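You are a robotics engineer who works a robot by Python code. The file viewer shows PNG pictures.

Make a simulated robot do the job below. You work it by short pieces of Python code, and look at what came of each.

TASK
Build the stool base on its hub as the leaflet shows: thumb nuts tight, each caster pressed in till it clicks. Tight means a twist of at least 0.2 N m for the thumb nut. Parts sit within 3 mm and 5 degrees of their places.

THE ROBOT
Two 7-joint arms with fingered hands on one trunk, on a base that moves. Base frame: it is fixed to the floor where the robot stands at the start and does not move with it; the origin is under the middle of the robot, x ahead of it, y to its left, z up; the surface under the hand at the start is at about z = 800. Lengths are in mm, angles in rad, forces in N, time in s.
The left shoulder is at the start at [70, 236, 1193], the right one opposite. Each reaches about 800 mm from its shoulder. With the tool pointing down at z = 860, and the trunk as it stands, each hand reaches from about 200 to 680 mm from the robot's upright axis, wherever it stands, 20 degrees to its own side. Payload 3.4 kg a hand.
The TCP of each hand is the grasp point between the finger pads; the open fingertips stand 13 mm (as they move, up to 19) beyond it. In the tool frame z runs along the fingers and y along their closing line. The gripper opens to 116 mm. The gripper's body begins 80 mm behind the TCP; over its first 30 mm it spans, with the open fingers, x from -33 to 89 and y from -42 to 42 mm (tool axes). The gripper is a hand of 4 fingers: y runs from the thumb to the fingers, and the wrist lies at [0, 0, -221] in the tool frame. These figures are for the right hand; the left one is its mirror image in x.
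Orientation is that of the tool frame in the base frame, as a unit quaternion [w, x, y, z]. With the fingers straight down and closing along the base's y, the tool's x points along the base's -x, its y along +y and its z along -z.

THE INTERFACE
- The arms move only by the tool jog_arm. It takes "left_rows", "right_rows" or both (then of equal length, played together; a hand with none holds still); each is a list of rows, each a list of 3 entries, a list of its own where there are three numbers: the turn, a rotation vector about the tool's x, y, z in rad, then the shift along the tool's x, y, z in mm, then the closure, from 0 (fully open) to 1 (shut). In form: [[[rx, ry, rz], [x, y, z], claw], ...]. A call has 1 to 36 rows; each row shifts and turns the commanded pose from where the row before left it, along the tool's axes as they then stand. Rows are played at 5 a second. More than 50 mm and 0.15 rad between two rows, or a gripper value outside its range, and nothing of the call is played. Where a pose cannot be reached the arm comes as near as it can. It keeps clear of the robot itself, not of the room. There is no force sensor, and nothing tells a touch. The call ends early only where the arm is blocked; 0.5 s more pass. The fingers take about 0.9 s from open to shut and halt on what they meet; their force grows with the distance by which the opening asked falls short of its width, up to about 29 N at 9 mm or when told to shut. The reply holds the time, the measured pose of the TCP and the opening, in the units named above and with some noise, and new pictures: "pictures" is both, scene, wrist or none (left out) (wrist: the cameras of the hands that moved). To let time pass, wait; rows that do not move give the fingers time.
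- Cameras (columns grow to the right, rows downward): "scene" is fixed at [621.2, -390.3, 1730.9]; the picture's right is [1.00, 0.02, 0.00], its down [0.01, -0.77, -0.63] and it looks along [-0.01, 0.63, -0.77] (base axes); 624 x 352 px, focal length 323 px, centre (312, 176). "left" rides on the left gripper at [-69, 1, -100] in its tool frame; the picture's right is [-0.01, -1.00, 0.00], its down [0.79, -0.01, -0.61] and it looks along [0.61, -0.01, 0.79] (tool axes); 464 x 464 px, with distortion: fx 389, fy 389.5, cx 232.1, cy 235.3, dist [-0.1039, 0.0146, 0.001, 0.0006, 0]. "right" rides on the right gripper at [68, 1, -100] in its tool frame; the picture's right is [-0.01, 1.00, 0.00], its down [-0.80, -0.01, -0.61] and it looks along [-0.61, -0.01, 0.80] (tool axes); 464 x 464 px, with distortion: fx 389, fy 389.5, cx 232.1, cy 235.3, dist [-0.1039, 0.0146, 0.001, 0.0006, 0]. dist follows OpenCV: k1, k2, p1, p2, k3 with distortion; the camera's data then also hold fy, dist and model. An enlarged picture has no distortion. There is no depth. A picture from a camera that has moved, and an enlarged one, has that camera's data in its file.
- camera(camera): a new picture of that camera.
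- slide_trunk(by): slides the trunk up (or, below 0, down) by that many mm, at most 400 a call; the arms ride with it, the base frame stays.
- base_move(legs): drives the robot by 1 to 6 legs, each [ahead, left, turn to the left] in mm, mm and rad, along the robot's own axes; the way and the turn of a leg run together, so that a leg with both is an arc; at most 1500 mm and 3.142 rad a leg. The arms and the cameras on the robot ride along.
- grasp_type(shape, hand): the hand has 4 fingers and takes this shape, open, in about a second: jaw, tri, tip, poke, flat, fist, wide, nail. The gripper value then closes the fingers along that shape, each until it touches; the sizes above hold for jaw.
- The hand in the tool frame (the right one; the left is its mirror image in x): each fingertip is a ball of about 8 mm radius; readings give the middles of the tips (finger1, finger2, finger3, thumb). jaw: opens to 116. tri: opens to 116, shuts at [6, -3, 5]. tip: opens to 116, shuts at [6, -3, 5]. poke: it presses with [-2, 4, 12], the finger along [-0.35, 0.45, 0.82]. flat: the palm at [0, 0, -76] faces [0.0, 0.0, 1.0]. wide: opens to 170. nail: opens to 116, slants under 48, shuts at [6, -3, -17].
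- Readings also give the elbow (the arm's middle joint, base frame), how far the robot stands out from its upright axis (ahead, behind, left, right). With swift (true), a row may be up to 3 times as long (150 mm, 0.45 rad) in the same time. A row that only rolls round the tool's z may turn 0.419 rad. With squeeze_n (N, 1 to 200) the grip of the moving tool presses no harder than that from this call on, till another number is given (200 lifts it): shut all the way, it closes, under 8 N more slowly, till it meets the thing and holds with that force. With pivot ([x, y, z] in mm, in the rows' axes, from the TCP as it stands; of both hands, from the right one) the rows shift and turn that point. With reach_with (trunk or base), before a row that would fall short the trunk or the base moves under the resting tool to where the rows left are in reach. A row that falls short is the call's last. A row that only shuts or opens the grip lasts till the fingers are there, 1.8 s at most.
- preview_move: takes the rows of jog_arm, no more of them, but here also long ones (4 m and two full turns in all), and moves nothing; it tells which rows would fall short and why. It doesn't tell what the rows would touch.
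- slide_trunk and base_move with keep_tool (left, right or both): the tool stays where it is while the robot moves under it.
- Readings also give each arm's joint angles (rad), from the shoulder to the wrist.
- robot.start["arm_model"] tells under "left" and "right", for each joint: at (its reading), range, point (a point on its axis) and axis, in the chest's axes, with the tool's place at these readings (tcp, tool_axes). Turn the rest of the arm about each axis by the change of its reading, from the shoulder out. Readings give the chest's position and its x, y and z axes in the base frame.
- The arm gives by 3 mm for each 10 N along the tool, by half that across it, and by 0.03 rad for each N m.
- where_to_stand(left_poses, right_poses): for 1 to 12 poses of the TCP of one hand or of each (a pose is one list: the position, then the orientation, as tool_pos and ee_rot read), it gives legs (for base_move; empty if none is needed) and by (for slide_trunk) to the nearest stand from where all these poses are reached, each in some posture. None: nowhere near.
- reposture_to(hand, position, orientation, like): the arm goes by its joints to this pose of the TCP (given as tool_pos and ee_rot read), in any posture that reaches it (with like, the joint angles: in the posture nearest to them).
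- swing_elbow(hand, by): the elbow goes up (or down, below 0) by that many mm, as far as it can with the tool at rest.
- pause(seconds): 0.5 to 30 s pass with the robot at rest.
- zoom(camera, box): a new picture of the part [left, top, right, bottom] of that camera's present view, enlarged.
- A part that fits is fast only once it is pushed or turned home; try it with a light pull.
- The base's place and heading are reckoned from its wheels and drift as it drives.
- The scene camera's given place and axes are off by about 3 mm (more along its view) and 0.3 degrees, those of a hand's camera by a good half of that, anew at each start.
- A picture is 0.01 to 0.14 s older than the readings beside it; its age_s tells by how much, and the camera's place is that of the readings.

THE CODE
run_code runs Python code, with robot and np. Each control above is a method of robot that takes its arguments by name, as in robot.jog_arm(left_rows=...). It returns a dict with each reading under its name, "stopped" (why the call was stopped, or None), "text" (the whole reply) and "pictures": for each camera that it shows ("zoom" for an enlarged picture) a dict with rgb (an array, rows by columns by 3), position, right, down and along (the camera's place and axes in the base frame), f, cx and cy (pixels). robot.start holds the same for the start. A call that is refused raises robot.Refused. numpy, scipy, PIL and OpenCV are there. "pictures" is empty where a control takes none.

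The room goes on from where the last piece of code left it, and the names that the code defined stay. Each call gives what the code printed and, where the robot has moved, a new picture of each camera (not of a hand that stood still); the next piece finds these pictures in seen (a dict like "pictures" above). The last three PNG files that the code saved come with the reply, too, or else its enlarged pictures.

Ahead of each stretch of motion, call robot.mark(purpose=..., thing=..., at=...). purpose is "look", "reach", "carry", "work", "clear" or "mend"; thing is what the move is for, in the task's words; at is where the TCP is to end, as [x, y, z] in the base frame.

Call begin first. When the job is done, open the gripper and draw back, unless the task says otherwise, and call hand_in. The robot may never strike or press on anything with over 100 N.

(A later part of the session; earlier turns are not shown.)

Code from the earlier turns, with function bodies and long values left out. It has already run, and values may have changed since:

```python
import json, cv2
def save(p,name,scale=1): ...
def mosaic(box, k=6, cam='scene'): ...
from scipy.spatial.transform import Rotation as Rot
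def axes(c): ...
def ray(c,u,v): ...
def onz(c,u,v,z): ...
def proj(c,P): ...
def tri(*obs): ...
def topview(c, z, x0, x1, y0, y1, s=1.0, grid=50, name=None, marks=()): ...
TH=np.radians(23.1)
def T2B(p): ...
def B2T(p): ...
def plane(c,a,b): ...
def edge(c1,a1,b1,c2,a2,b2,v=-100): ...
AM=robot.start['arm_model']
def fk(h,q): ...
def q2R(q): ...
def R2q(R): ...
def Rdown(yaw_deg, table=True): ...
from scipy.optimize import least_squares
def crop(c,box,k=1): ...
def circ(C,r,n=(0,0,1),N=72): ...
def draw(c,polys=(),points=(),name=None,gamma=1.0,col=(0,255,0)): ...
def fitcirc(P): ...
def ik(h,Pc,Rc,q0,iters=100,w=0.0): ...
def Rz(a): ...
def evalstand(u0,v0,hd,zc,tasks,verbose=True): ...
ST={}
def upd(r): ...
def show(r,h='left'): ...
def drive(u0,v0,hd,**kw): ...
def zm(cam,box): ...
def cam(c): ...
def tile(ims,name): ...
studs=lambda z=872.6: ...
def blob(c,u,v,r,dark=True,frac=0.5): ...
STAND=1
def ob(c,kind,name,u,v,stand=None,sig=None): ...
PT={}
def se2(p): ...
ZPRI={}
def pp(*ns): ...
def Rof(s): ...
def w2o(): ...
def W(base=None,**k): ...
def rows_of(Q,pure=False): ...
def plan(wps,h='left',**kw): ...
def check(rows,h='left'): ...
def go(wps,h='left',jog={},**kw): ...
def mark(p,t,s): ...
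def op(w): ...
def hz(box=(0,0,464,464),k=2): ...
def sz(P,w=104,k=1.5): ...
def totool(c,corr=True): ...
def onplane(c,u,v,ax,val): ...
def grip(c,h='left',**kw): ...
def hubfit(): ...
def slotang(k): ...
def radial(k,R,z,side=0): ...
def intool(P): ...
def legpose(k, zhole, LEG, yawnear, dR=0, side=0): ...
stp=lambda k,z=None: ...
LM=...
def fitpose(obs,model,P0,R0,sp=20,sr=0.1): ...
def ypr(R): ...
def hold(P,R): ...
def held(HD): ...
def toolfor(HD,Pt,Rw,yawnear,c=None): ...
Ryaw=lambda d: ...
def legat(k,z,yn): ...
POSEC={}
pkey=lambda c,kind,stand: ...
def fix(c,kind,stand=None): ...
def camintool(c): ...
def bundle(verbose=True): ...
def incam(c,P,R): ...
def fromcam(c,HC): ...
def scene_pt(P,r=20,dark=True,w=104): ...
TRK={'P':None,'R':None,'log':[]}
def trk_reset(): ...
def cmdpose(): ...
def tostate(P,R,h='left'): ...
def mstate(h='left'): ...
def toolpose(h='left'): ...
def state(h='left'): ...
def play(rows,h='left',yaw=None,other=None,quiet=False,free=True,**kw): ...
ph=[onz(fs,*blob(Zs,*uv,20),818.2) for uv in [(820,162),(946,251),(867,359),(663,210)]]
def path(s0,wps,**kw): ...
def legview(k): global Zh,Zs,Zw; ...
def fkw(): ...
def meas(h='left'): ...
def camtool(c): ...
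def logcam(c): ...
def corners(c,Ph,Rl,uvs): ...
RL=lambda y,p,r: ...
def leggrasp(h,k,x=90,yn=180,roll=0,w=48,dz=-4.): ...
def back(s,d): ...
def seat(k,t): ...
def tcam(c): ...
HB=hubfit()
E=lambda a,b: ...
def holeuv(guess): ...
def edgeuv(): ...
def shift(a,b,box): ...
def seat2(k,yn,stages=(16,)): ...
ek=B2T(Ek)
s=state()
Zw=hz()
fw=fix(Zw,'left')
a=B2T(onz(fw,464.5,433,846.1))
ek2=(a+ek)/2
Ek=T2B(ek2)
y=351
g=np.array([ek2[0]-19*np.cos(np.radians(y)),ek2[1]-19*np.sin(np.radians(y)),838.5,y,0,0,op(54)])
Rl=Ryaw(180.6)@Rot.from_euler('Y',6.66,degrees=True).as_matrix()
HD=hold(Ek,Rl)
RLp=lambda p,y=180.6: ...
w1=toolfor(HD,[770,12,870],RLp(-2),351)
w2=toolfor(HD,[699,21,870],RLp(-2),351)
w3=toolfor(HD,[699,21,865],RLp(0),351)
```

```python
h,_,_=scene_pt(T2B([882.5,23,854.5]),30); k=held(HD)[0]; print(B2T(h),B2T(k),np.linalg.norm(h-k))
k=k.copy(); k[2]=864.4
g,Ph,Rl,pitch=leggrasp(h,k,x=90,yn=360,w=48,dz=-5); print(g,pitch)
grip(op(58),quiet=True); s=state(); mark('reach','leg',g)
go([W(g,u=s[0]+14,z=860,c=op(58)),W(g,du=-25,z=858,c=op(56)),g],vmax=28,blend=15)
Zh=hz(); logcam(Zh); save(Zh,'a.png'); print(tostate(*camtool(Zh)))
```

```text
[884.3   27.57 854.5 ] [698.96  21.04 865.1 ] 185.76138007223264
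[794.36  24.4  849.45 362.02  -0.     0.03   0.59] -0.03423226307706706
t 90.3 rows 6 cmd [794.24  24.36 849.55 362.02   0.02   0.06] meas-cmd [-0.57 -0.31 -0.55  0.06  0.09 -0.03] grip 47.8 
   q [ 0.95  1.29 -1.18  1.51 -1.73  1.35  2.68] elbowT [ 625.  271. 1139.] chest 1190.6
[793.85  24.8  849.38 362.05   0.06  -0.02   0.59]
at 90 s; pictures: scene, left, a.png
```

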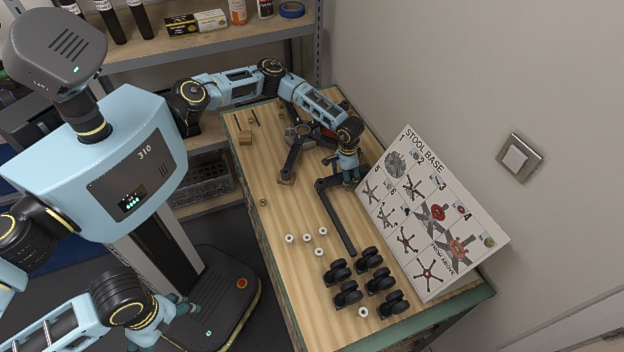

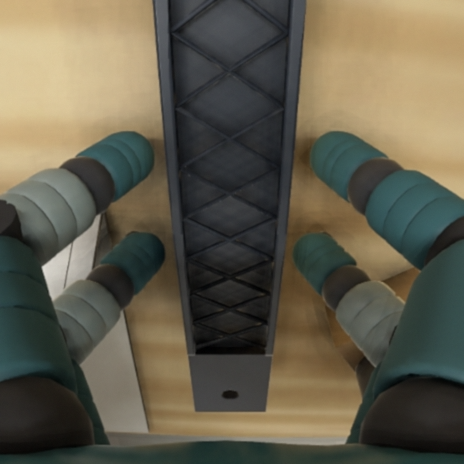

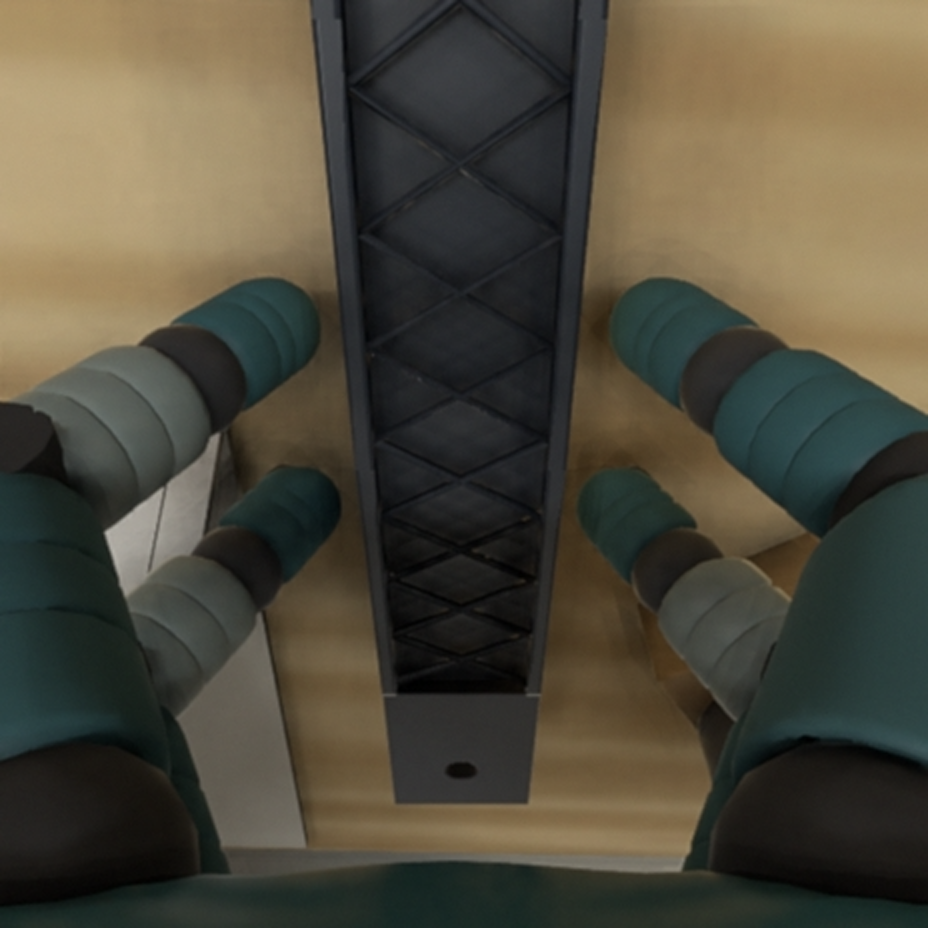

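```python
grip(1.0); print(ST['left_fingertips'])
Zh=hz((130,270,320,460)); fh=fix(Zh,'left'); uh=blob(Zh,*proj(fh,onz(fix(seen['left'],'left'),230,394,855)),70)
k2,Zs,uk=scene_pt(k,46); print(B2T(k2),uh)
Pn=onz(fh,*uh,855.5); print(B2T(Pn),np.linalg.norm(Pn-k2))
P,R=fitpose([(fh,'hole',*uh),(fix(Zs,'scene'),'sock',*uk)],LM,Ph,Rl,sp=1.5,sr=0.01); print(B2T(P),ypr(R))
HD=hold(P,R); print(HD[0])
t=legat(4,HB[2]+39+5,342); print(t)
s=state(); mark('carry','leg',legat(4,861,342))
go([W(s,z=t[2]+25),W(t,dz=22),t],blend=35)
legview(4)
```

```text
t 92.4 rows 1 cmd [794.4   24.43 849.41 362.04   0.03   0.07] meas-cmd [-0.87 -0.44 -0.81 -0.07 -0.06  0.04] grip 29.5 
   q [ 0.95  1.29 -1.18  1.51 -1.73  1.35  2.68] elbowT [ 625.  276. 1138.] chest 1190.6
[[-19.3, 21.2, 3.6], [18.9, 21.4, 4.0], [19.5, -21.6, 4.1], [-19.7, -21.1, 2.9]]
[702.01  19.39 864.4 ] (489.31905600104307, 589.545015972358)
[884.73  27.26 855.5 ] 183.10663315878156
  fit resid [0.1 0.2]
[885.3   27.27 855.15] [-177.59    0.24   -0.02]
[90.95  0.39 -5.63]
[606.39 340.72 915.76 341.93   0.01  -0.17   1.  ]
t 96.8 rows 14 cmd [606.31 340.67 915.84 341.92   0.05  -0.16] meas-cmd [ 0.32 -0.17  0.86  0.02  0.18  0.05] grip 29.5 
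   q [-1.04  0.31  1.35  2.29 -1.99  1.86  1.57] elbowT [ 319.  407. 1060.] chest 1193.9
at 97 s; pictures: scene, left, a.png, b.png
```

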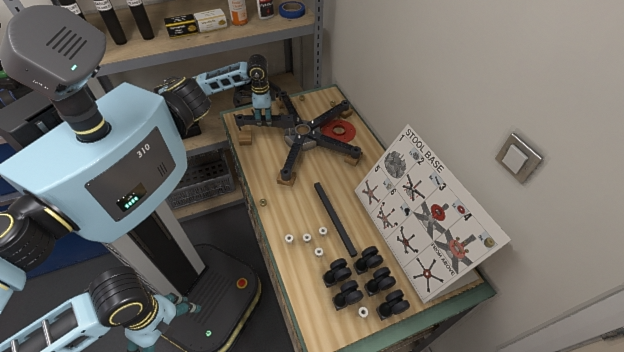

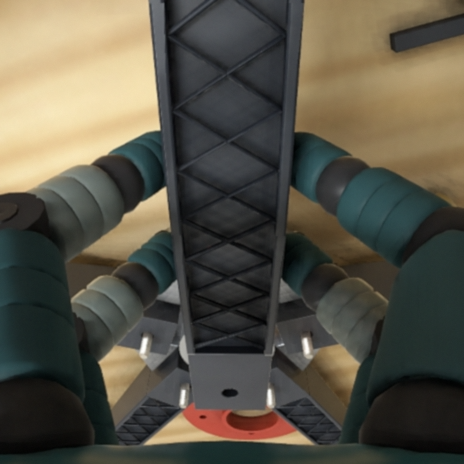

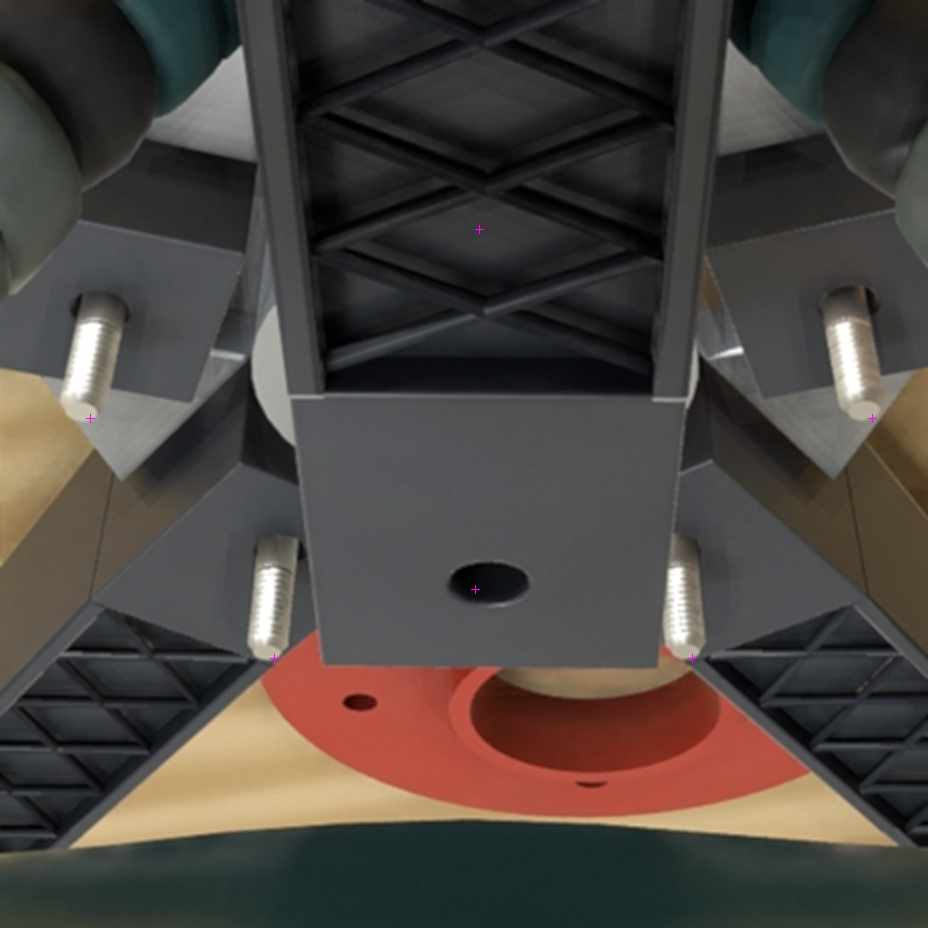

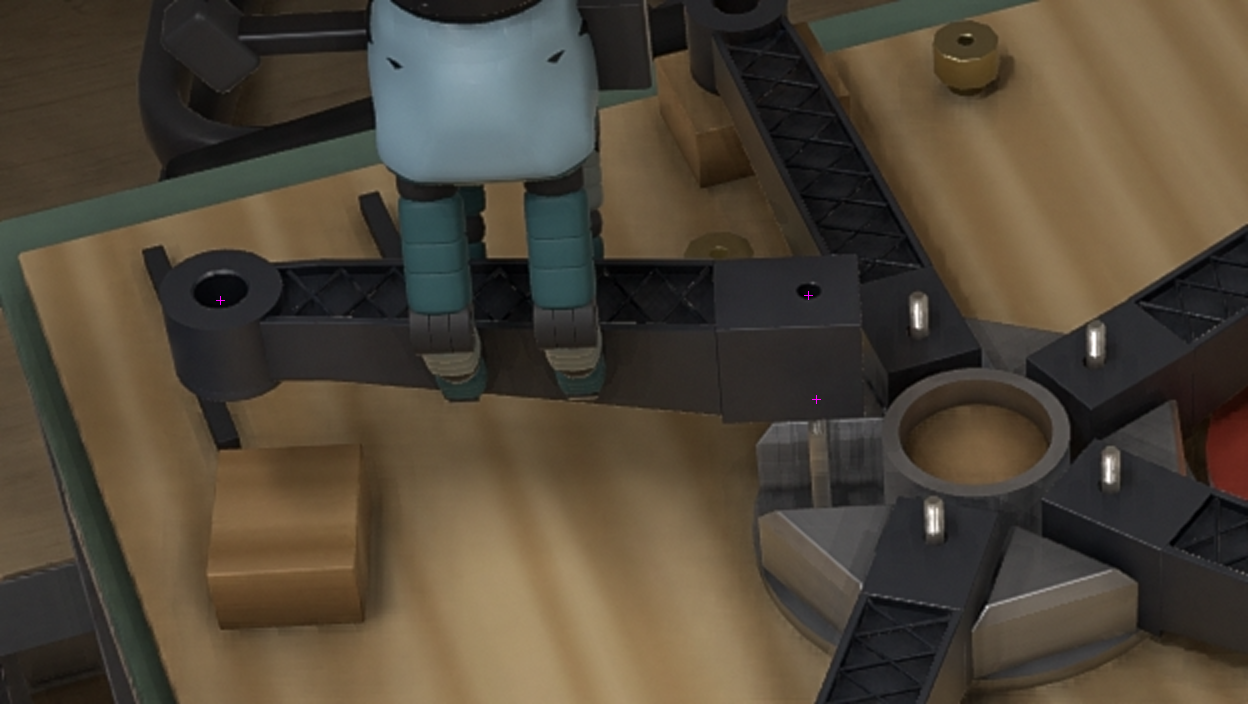

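```python
for n,uv in [('stud3',(81,413)),('stud5',(863,412)),('stud2',(266,654)),('stud1',(684,652))]: ob(Zh,'left',n,*uv)
us=blob(Zs,809,290,20); uk=blob(Zs,220,289,44)
bundle(); HB=hubfit(); logcam(Zh)
fh,fs=fix(Zh,'left'),fix(Zs,'scene')
P,R=fitpose([(fh,'hole',489.5,584.5),(fh,'c1',325,664),(fh,'c2',657,667),(fh,'r1',290,397),(fh,'r2',686,400),(fs,'hole',*us),(fs,'sock',*uk),(fs,'c1',862,325),(fs,'c2',858,255),(fs,'b1',865,420),(fs,'r1',718,327)],LM,*held(HD),sr=0.03)
print(B2T(P),ypr(R),slotang(4)+360,'bottom',B2T(P+R@[0,0,-39]),'stud',radial(4,HB[4],HB[2]))
HD=hold(P,R); HC=incam(fh,P,R)
t=legat(4,HB[2]+39+2,342); print(t-state())
go(t,vmax=6); legview(4)
```

```text
rms mm 0.22 worst [('N2', 'scene', 0.86), ('Br2L', 'scene', 0.82), ('Bcorner_top', 'scene', 0.67)]
hub [742.15 296.22 877.18  18.3   51.98] rms 0.14893803650173545
  fit resid [0.8 1.3 0.7 0.8 0.2 1.3 1.2 0.8 1.2 2.6 2. ]
[694.03 314.01 920.95] [162.45  -0.82  -0.47] 162.30021625724711 bottom [693.59 314.49 881.95] stud [692.64 312.02 877.18]
[-1.26 -1.83 -4.08 -0.15 -0.46  0.83  0.  ]
t 97.8 rows 1 cmd [605.   338.99 911.62 341.75  -0.39   0.7 ] meas-cmd [ 0.7  -0.16 -1.52  0.19 -0.22 -0.03] grip 29.5 
   q [-1.03  0.29  1.34  2.29 -2.    1.84  1.56] elbowT [ 312.  402. 1057.] chest 1193.9
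at 98 s; pictures: scene, left, a.png, b.png
```

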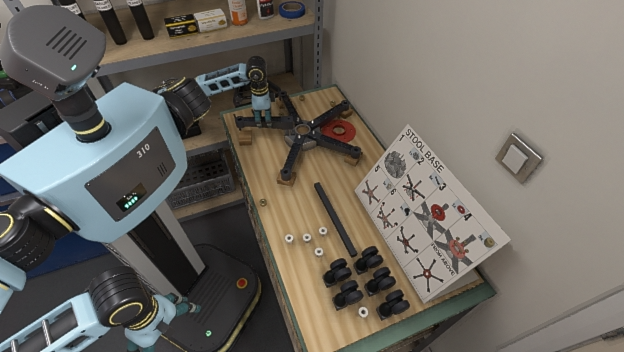

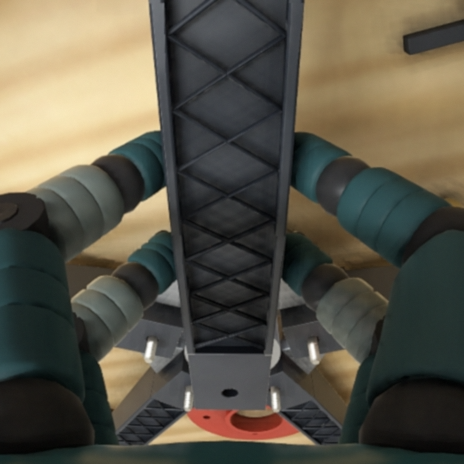

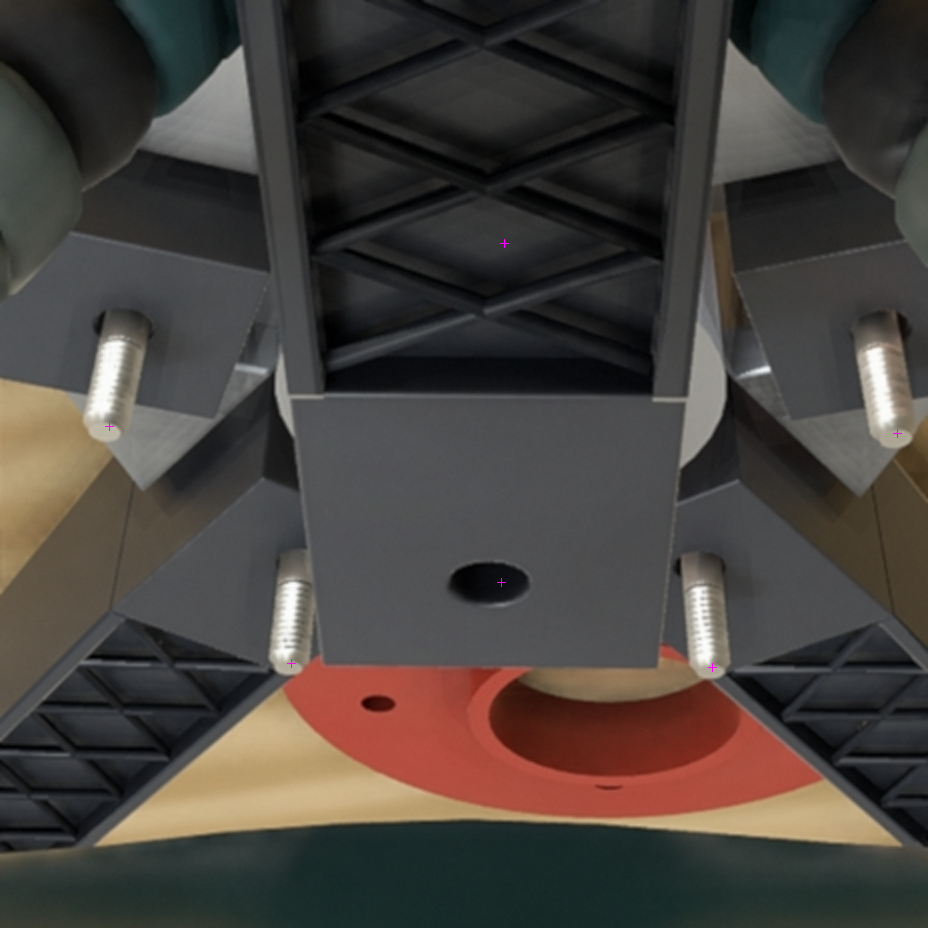

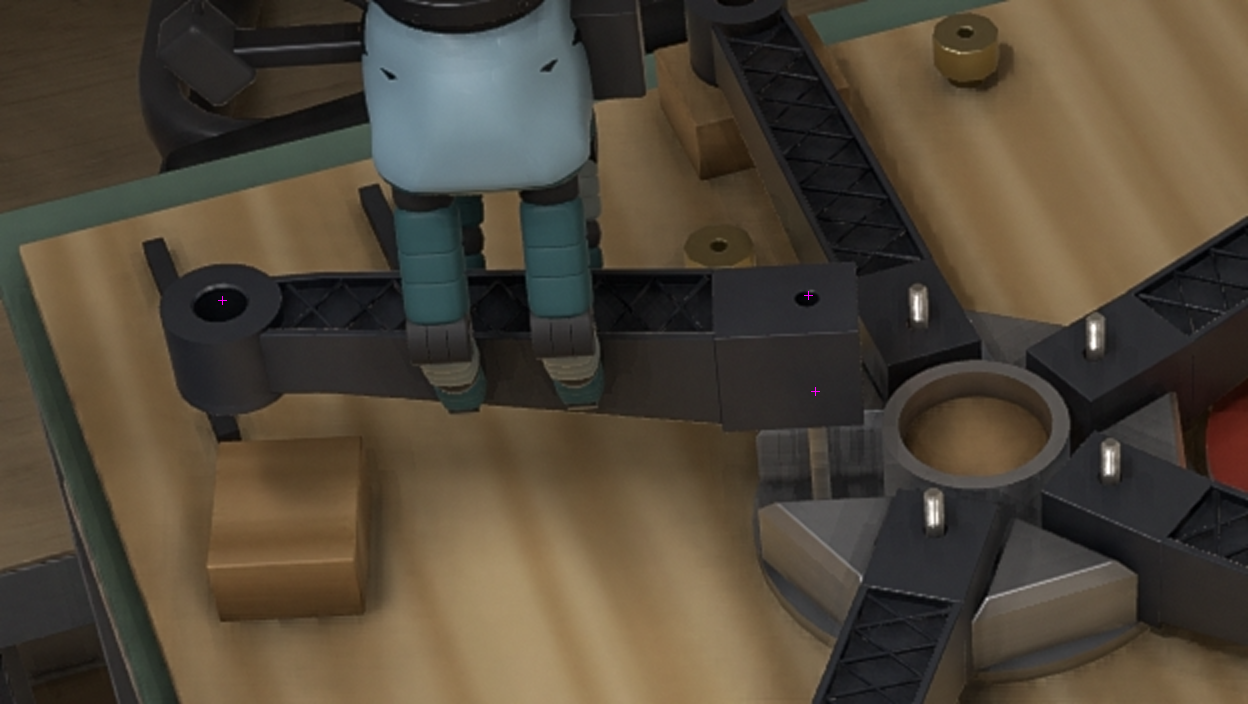

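```python
for n,uv in [('stud3',(105,432)),('stud5',(895,439)),('stud2',(288,668)),('stud1',(711,671))]: ob(Zh,'left',n,*uv)
us=blob(Zs,807,298,20); uk=blob(Zs,221,303,44)
bundle(); HB=hubfit(); logcam(Zh)
fh,fs=fix(Zh,'left'),fix(Zs,'scene')
P,R=fitpose([(fh,'hole',489.5,584.5),(fh,'c1',325,664),(fh,'c2',657,667),(fh,'r1',290,397),(fh,'r2',686,400),(fs,'hole',*us),(fs,'sock',*uk),(fs,'c1',858,332),(fs,'c2',855,262),(fs,'b1',863,427)],LM,*held(HD),sr=0.03)
print(B2T(P),ypr(R),slotang(4)+360,'bottom',B2T(P+R@[0,0,-39]),'stud',radial(4,HB[4],HB[2]))
HD=hold(P,R); HC=incam(fh,P,R)
d=legat(4,B2T(P)[2],342)-state(); print(d)
if np.linalg.norm(d[:2])<2: seat2(4,342,(16,))
legview(4)
```

```text
rms mm 0.22 worst [('N2', 'scene', 0.85), ('Br2L', 'scene', 0.82), ('Bcorner_top', 'scene', 0.67)]
hub [742.14 296.17 877.34  18.31  51.98] rms 0.14706057725331823
  fit resid [1.  1.4 0.8 0.1 0.4 1.2 1.  1.1 1.  3. ]
[692.14 311.26 917.69] [162.57  -0.13  -0.04] 162.31220142009983 bottom [692.06 311.31 878.69] stud [692.62 311.96 877.34]
[ 0.62  1.09 -0.21 -0.26 -0.04  0.13  0.  ]
t 99.4 rows 6 cmd [605.51 339.98 894.02 341.51  -0.43   0.84] meas-cmd [ 1.14  0.07 -0.92  0.54 -0.18 -0.18] grip 29.9 
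   q [-1.03  0.27  1.28  2.27 -2.04  1.8   1.54] elbowT [ 311.  402. 1054.] chest 1193.9
shift in hand (0, 0, 0.96)
t 100.8 rows 5 cmd [605.51 339.98 854.98 341.51  -0.43   0.84] meas-cmd [-0.84 -1.26 -1.48  0.54 -0.18 -0.18] grip 29.9 
   q [-0.99  0.23  1.18  2.23 -2.15  1.73  1.5 ] elbowT [ 303.  389. 1042.] chest 1192.5
shift in hand (1, 1, 0.97)
at 101 s; pictures: scene, left, a.png, b.png
```

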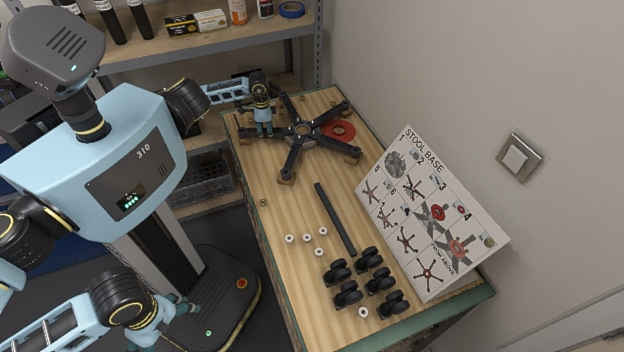

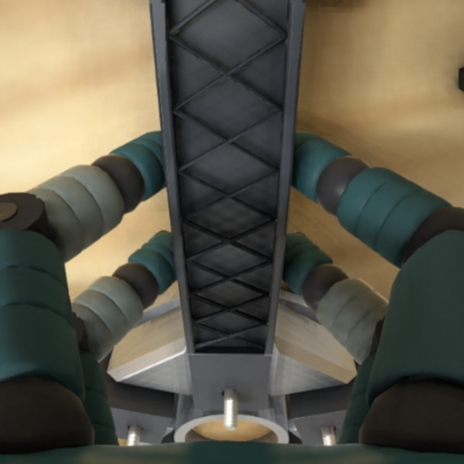

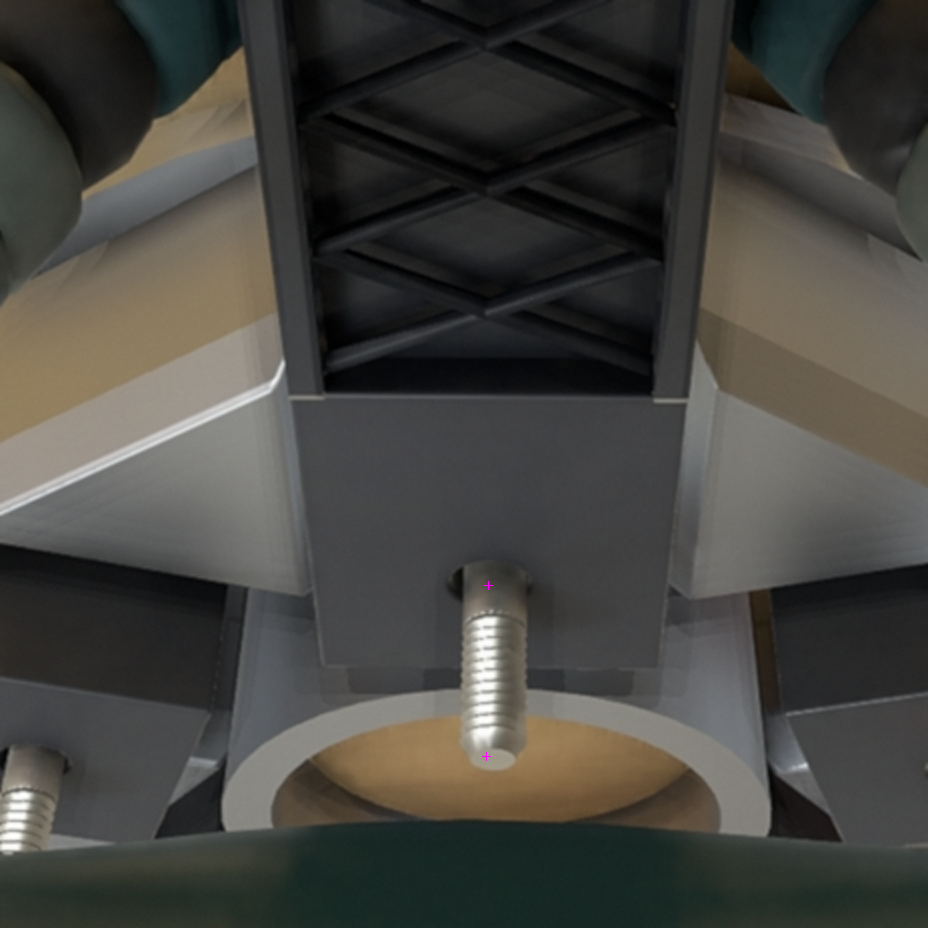

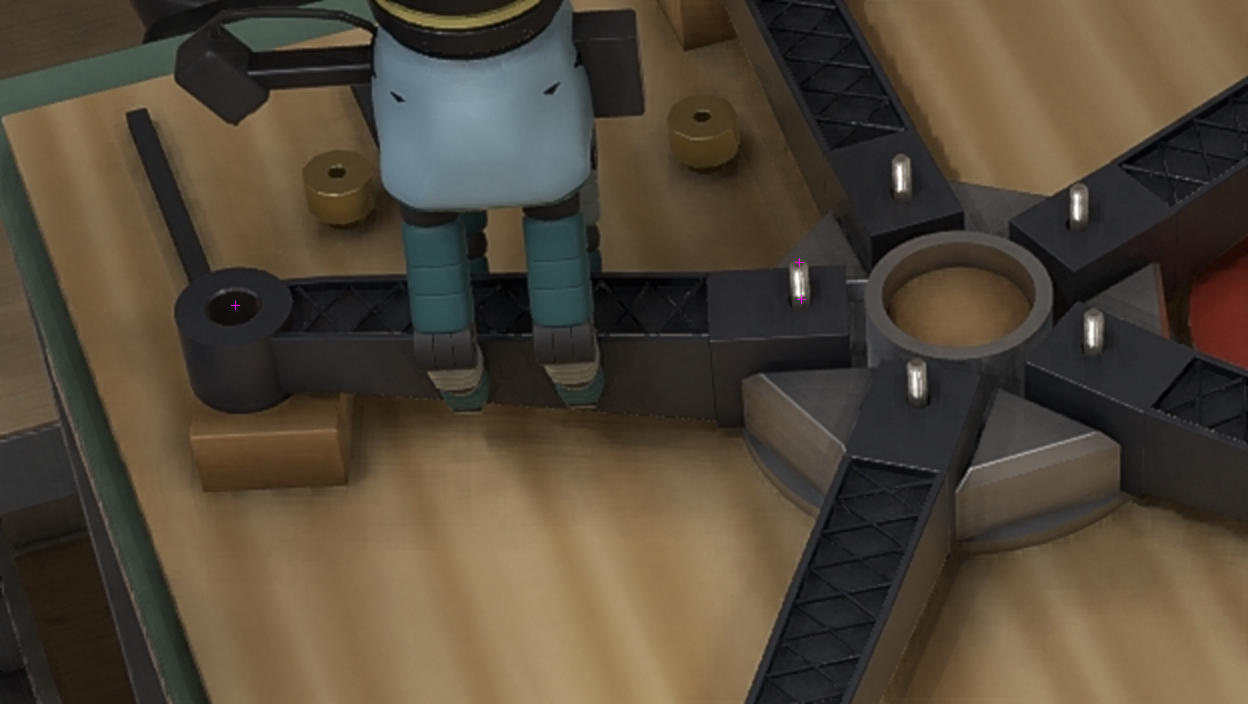

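```python
Mb=crop(zm('scene',[150,240,330,341.5]),(0,0,624,352),2); fb=fix(Mb,'scene')
x,y,th=ST['robot x, y, heading']
def outline(hx,hy,r,z,x=x,y=y,th=th):
    P=[]
    for k,(sx,sy) in enumerate([(1,1),(-1,1),(-1,-1),(1,-1)]):
        for a in np.radians(np.linspace(90*k,90*k+90,8)): P.append([sx*(hx-r)+r*np.cos(a),sy*(hy-r)+r*np.sin(a),z])
    P=np.array(P+P[:1]); return P@Rz(th).T+[x,y,0]
draw(fb,polys=[outline(235,235,120,170),outline(222,222,120,235),np.array([T2B([460,-300,212]),T2B([460,600,212])])],name='a.png',gamma=0.6)
def margin(u0,v0,hd,zc,u,v,z,ty=0,az=None):
    Rb=Rz(TH+np.radians(hd)); o=T2B([u0,v0,zc]); rg=np.array(AM['left']['range'])[:6]
    Pc=Rb.T@(T2B([u,v,z])-o); best=(-1,None,None)
    for q0 in ([0.5,1.0,0,1.5,-1,1.5,0],[1.1,2.3,-1.7,1.6,-1.3,1,0],[-.8,.5,1.2,2,-2,1.5,0]):
        for yaw in (200,300):
            q,e,pts=ik('left',Pc,Rb.T@Rdown(yaw),q0,w=0.03,iters=60)
            m=np.minimum(q[:6]-rg[:,0],rg[:,1]-q[:6]).min()
            if e<3 and q[4]<0 and m>best[0]: best=(m,q,B2T(o+Rb@pts[3]))
    return best
tk=[('N1',499,38,833),('N2',572,463,833),('N3',700,442,833),('N4',824,523,833),('N5',937,433,833),('st4',692,312,900),('st1',792,312,900),('S1',966,370,890),('S5',741,532,890),('S4',518,368,890),('S3',604,105,890),('b3',641,-143,840)]
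for hd,u0,v0 in [(-50,152,190),(-60,163,215),(-72,175,255)]:
    for zc in (1150,1193,1260):
        print(hd,zc,B2T(T2B([u0,v0,0])+Rz(TH+np.radians(hd))@[67,234,0])[:2],' '.join('%s:%.2f'%(n,margin(u0,v0,hd,zc,u,v,z)[0]) for n,u,v,z in tk))
```

```text
-50 1150 [374.32 289.09] N1:0.24 N2:0.08 N3:0.32 N4:0.67 N5:-1.00 st4:0.34 st1:0.63 S1:-1.00 S5:0.28 S4:-1.00 S3:0.24 b3:0.62
-50 1193 [374.32 289.09] N1:0.31 N2:0.25 N3:0.43 N4:0.77 N5:-1.00 st4:0.37 st1:0.69 S1:-1.00 S5:0.37 S4:-1.00 S3:0.28 b3:0.68
-50 1260 [374.32 289.09] N1:0.46 N2:0.40 N3:0.64 N4:0.84 N5:-1.00 st4:0.45 st1:0.83 S1:-1.00 S5:0.56 S4:-1.00 S3:0.38 b3:0.74
-60 1150 [399.15 273.98] N1:0.15 N2:-1.00 N3:0.19 N4:0.52 N5:0.56 st4:0.17 st1:0.40 S1:0.40 S5:-1.00 S4:-1.00 S3:0.13 b3:0.62
-60 1193 [399.15 273.98] N1:0.22 N2:0.20 N3:0.33 N4:0.64 N5:0.34 st4:0.24 st1:0.46 S1:0.20 S5:0.30 S4:-1.00 S3:0.17 b3:0.68
-60 1260 [399.15 273.98] N1:0.37 N2:0.29 N3:0.57 N4:0.86 N5:-1.00 st4:0.36 st1:0.60 S1:-1.00 S5:0.48 S4:-1.00 S3:0.27 b3:0.78
-72 1150 [418.25 263.59] N1:0.09 N2:-1.00 N3:-1.00 N4:0.24 N5:0.74 st4:-1.00 st1:0.17 S1:0.70 S5:-1.00 S4:-1.00 S3:0.05 b3:0.61
-72 1193 [418.25 263.59] N1:0.16 N2:0.21 N3:0.26 N4:0.32 N5:0.65 st4:0.04 st1:0.25 S1:0.64 S5:-1.00 S4:-1.00 S3:0.09 b3:0.68
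-72 1260 [418.25 263.59] N1:0.32 N2:-1.00 N3:0.43 N4:0.38 N5:-1.00 st4:0.29 st1:0.43 S1:0.35 S5:0.30 S4:-1.00 S3:0.20 b3:0.79
at 101 s; pictures: a.png
```

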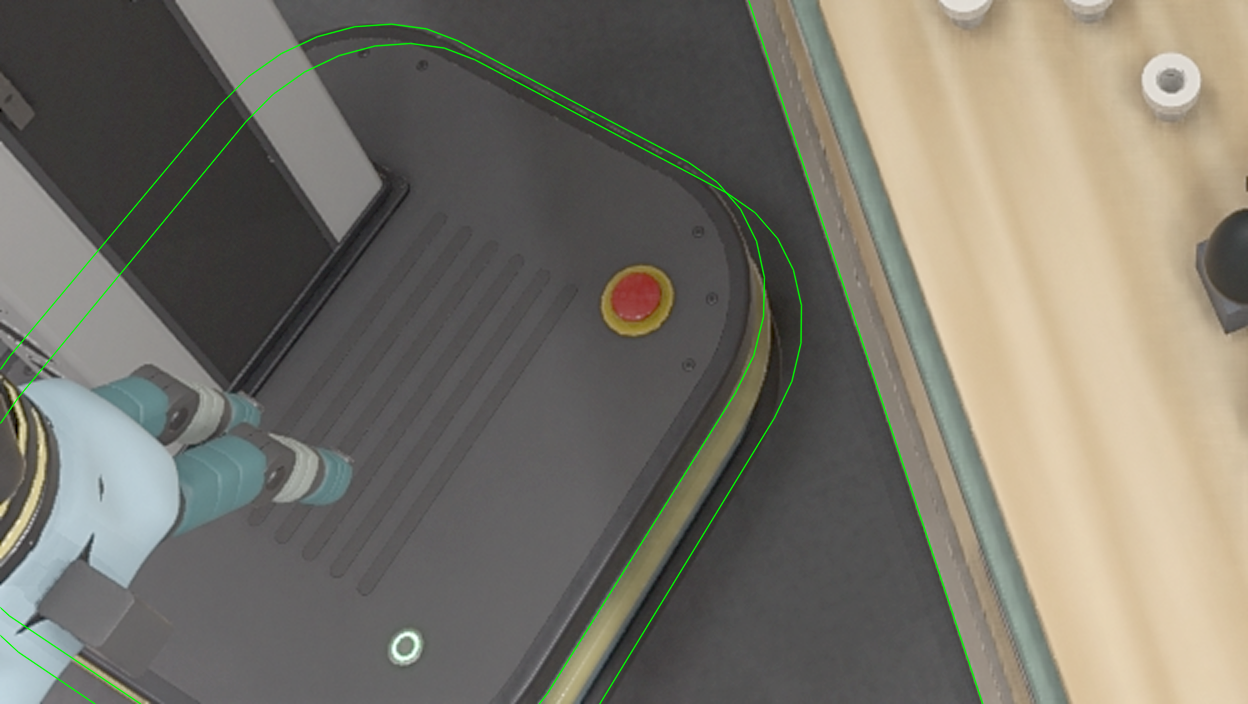

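```python
pl=B2T(np.r_[fitcirc(ph)[0],819]); print(pl)
g=np.array([pl[0],pl[1],835,288,0,0,op(59)])
mark('clear','leg',W(dz=50)); grip(op(46),quiet=True)
s=state(); mark('reach','plate',g)
go([W(s,dz=72,tx=0,ty=0),W(g,z=927),W(g,z=862)],blend=35)
Zw=hz(); logcam(Zw)
draw(fix(Zw,'left'),polys=[circ(T2B([*pl[:2],830.5]),29.3),circ(T2B(pl),70)],points=[T2B([pl[0]+52*np.cos(a),pl[1]+52*np.sin(a),819]) for a in np.radians(55.8+72*np.arange(5))],name='a.png',gamma=0.7)
Zs=sz(T2B(pl)+[-30,0,20],k=2); save(Zs,'b.png')
```

```text
[891.97 274.06 819.  ]
t 104.9 rows 13 cmd [892.04 274.16 861.88 288.    -0.04  -0.01] meas-cmd [ 1.06  1.34 -0.98 -0.03 -0.27 -0.1 ] grip 57.8 
   q [-0.96  1.68  0.39  0.95 -1.16  1.16  0.53] elbowT [ 611.  313. 1194.] chest 1193.2
at 105 s; pictures: scene, left, a.png, b.png
```

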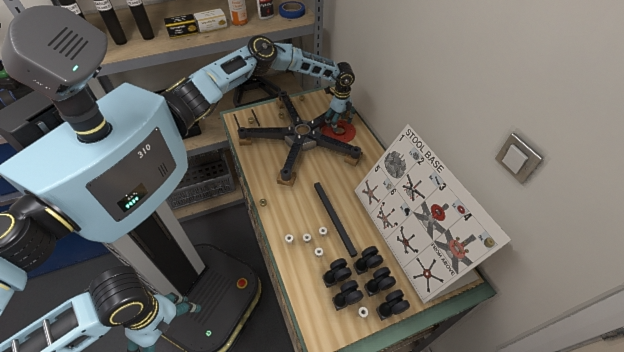

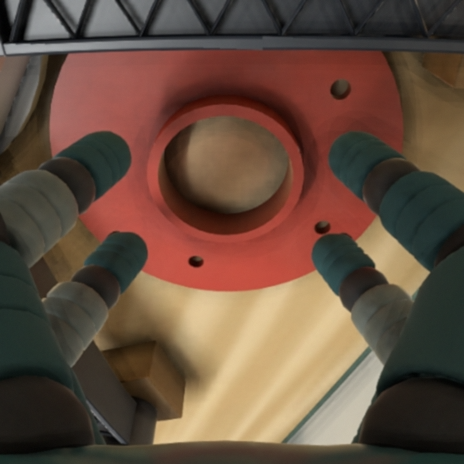

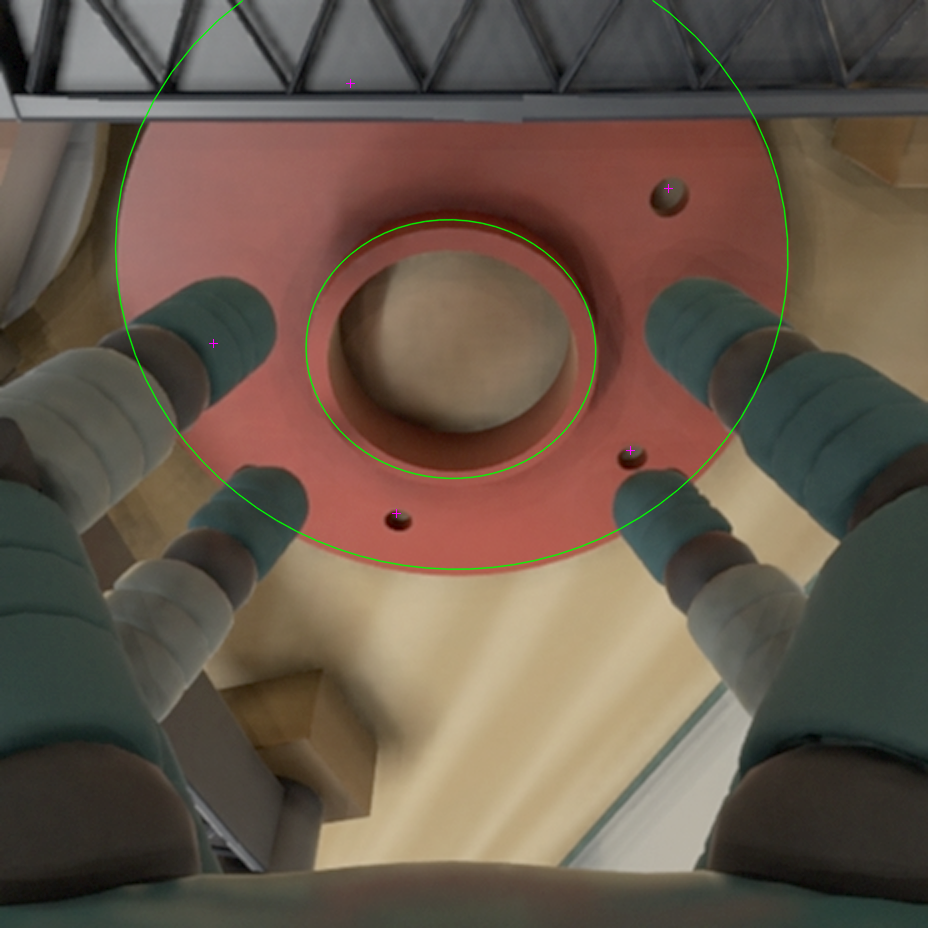

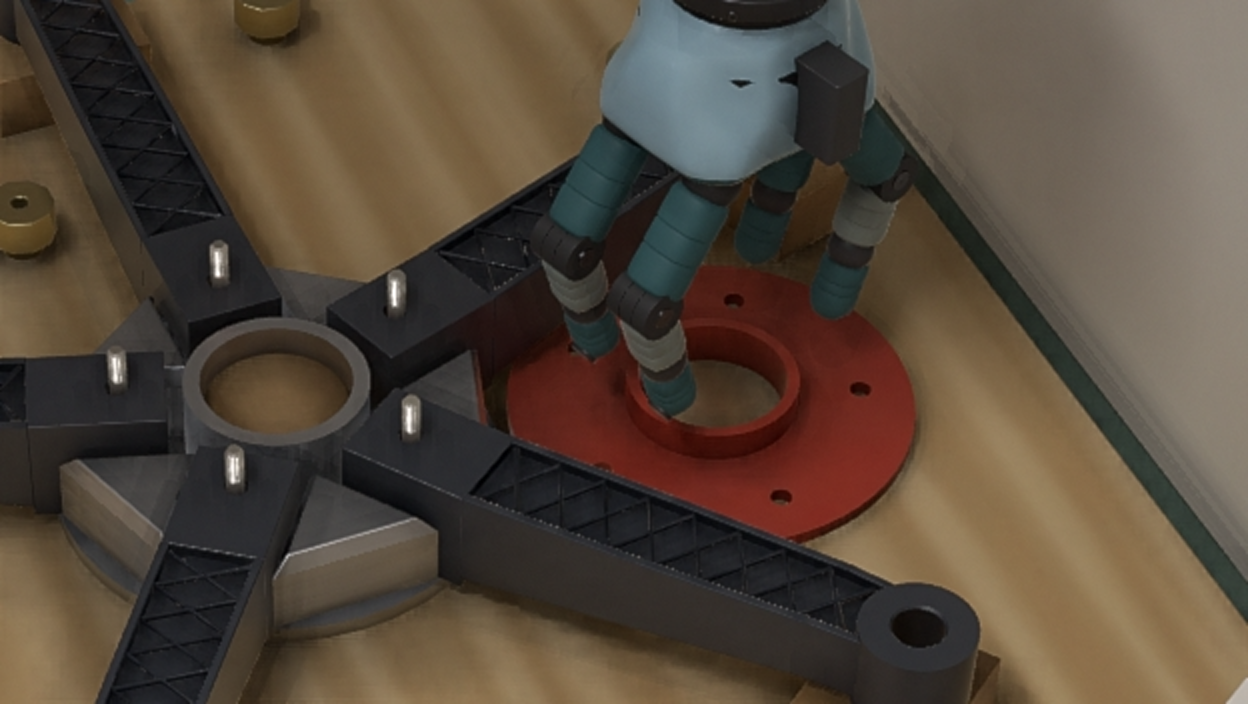

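```python
def hzat(P,half=40,k=2):
    u,v=proj(fix(seen_left(),'left'),P); u=np.clip(u,half,464-half); v=np.clip(v,half,464-half)
    return hz((u-half,v-half,u+half,v+half),k)
def seen_left(): return robot.camera(camera='left')['pictures']['left']
def redblob(c,u,v,r):
    a=c['rgb'].astype(float); g=a[...,0]-0.5*(a[...,1]); d=dict(c,rgb=np.repeat(np.clip(g,0,255)[...,None],3,2)); return blob(d,u,v,r,frac=0.6)
ZPRI.pop('Q0'); ZPRI.pop('Q2'); ims=[]
for n,uv,us in [('Q0',(670,197),(734,300)),('Q1',(632,458),(860,388)),('Q2',(398,520),(780,496))]:
    Pq=onz(fix(Zw,'left'),*uv,819); c=hzat(Pq,40,1); u=redblob(c,*proj(fix(c,'left'),Pq),75 if n=='Q0' else 55); ob(c,'left',n,*u)
    im=c['rgb'].copy(); cv2.drawMarker(im,(int(round(u[0])),int(round(u[1]))),(0,255,0),cv2.MARKER_CROSS,15,1); ims.append(im)
    ob(Zs,'scene',n,*redblob(Zs,*us,17),sig=0.0003)
tile(ims,'a.png'); bundle(); pp('Q0','Q1','Q2'); HB=hubfit()
c,r_,e=fitcirc([PT[n] for n in ('Q0','Q1','Q2')]); zp=np.mean([PT[n][2] for n in ('Q0','Q1','Q2')]); print(B2T([*c,zp]),r_)
TRK['log'].pop(); logcam(Zw); print('camtool',tostate(*camtool(Zw)),'cmd',state())
Zc=hz((130,80,320,270)); fc=fix(Zc,'left')
draw(fc,polys=[circ([*c,zp+11.5],29.3),circ([*c,zp+11.5],25),circ([*c,zp],29.3),circ([*c,zp-4],25)],name='b.png')
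```

```text
rms mm 0.21 worst [('N2', 'scene', 0.86), ('Br2L', 'scene', 0.83), ('Bcorner_top', 'scene', 0.67)]
   Q0 [920.87 315.29 819.76]
   Q1 [941.84 257.72 819.8 ]
   Q2 [893.63 220.07 819.8 ]
hub [742.24 296.26 877.12  18.34  52.01] rms 0.14715610649587518
[891.8  272.1  819.79] 52.06346940548909
camtool [892.89 275.73 860.17 287.94  -0.29   0.13   0.49] cmd [892.07 274.3  861.71 288.01  -0.08  -0.01   0.49]
at 105 s; pictures: a.png, b.png
```

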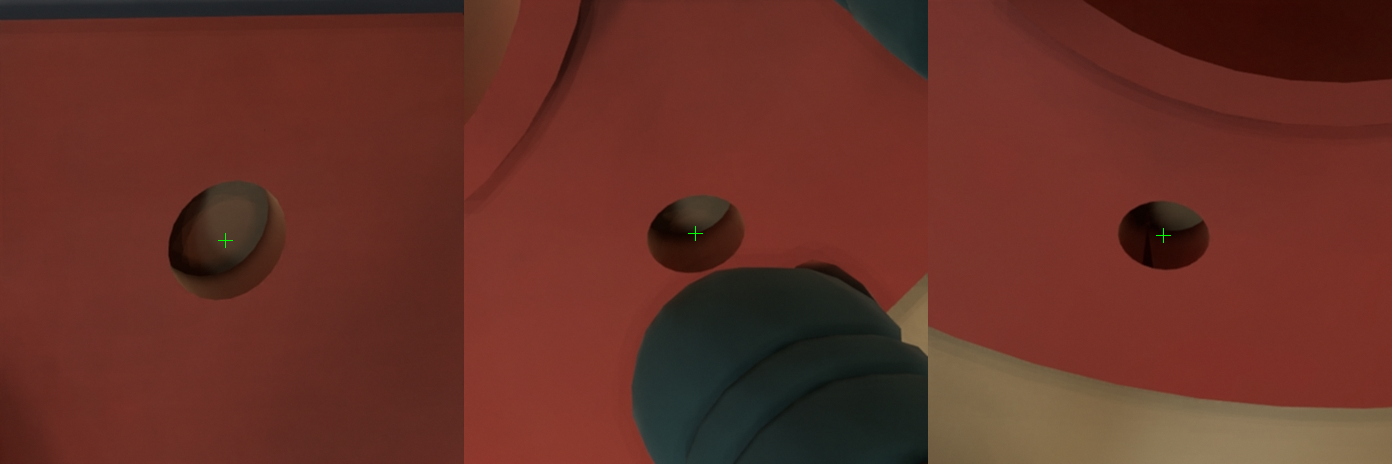

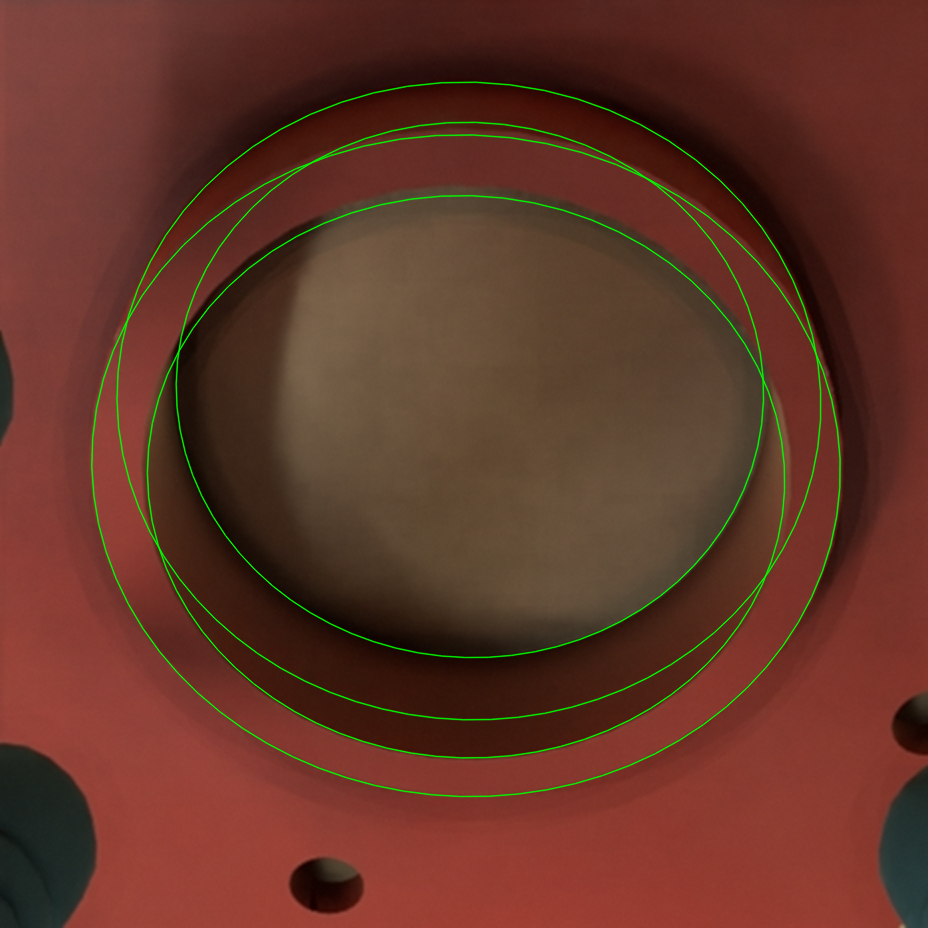

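```python
PC=np.r_[c,zp]; pl=B2T(PC)
PM={'h%d'%k:(52.06*np.cos(np.radians(72*k)),52.06*np.sin(np.radians(72*k)),0) for k in range(5)}
pyaw=np.mean([np.degrees(np.arctan2(*(B2T(PT[n])-pl)[1::-1]))+72*i for i,n in enumerate(('Q0','Q1','Q2'))]); print(pyaw)
def vis(obs,c0):
    # pose of the hand camera from known landmarks; stores the correction
    key=pkey(c0,'left',STAND)
    def res(x):
        POSEC[key]=x; out=[]
        for c,P,u,v in obs:
            o,d=ray(fix(c,'left'),u,v); w=np.array(P)-o; out+=list((w-d*(w@d))/(0.12+0.0004*np.linalg.norm(w)))
        return np.r_[out,x[:3]/1.0,x[3:]/0.002]
    s=least_squares(res,np.zeros(6),loss='soft_l1',f_scale=2.5); POSEC[key]=s.x
    print('  vis corr',s.x[:3],1e3*s.x[3:],'resid',np.round(np.linalg.norm(s.fun[:-6].reshape(-1,3),axis=1),1)); return tostate(*camtool(c0))
def plateholes(Ps,show=None):
    obs=[]; ims=[]
    for Pq in Ps:
        c=hzat(Pq,40,1); f=fix(c,'left'); rr=1.45*3.6*f['f']/np.linalg.norm(Pq-f['position'])+14
        u=redblob(c,*proj(f,Pq),rr); obs.append((c,Pq,*u))
        im=c['rgb'].copy(); cv2.drawMarker(im,(int(round(u[0])),int(round(u[1]))),(0,255,0),cv2.MARKER_CROSS,15,1); ims.append(im)
    if show: tile(ims,show)
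    return obs
ct=tostate(*camtool(Zw)); s=state()
t=W(s,du=pl[0]-ct[0],dv=pl[1]-ct[1],dz=pl[2]+16.5-ct[2],tx=0.2,ty=-0.1)
go([W(t,dz=10),t],vmax=12,blend=4,acc=6)
Zw=hz(); save(Zw,'a.png')
o=plateholes([PT['Q0'],PT['Q2']],'b.png'); print(vis(o,Zw),pl)
save(sz(PC+[0,0,10],k=2,w=70),'c.png')
```

```text
56.01438802962277
t 106.7 rows 4 cmd [890.8  270.7  837.63 288.     0.18  -0.1 ] meas-cmd [-0.86 -0.05  0.17 -0.03  0.03  0.01] grip 57.8 
   q [-1.07  1.76  0.3   0.94 -0.97  1.03  0.5 ] elbowT [ 617.  295. 1202.] chest 1195.8
  vis corr [0.62 0.37 0.67] [ 0.44 -0.17  1.49] resid [0.8 0.7]
[891.43 270.9  836.46 287.86   0.42  -0.12   0.49] [891.8  272.1  819.79]
at 107 s; pictures: scene, left, a.png, b.png, c.png
```

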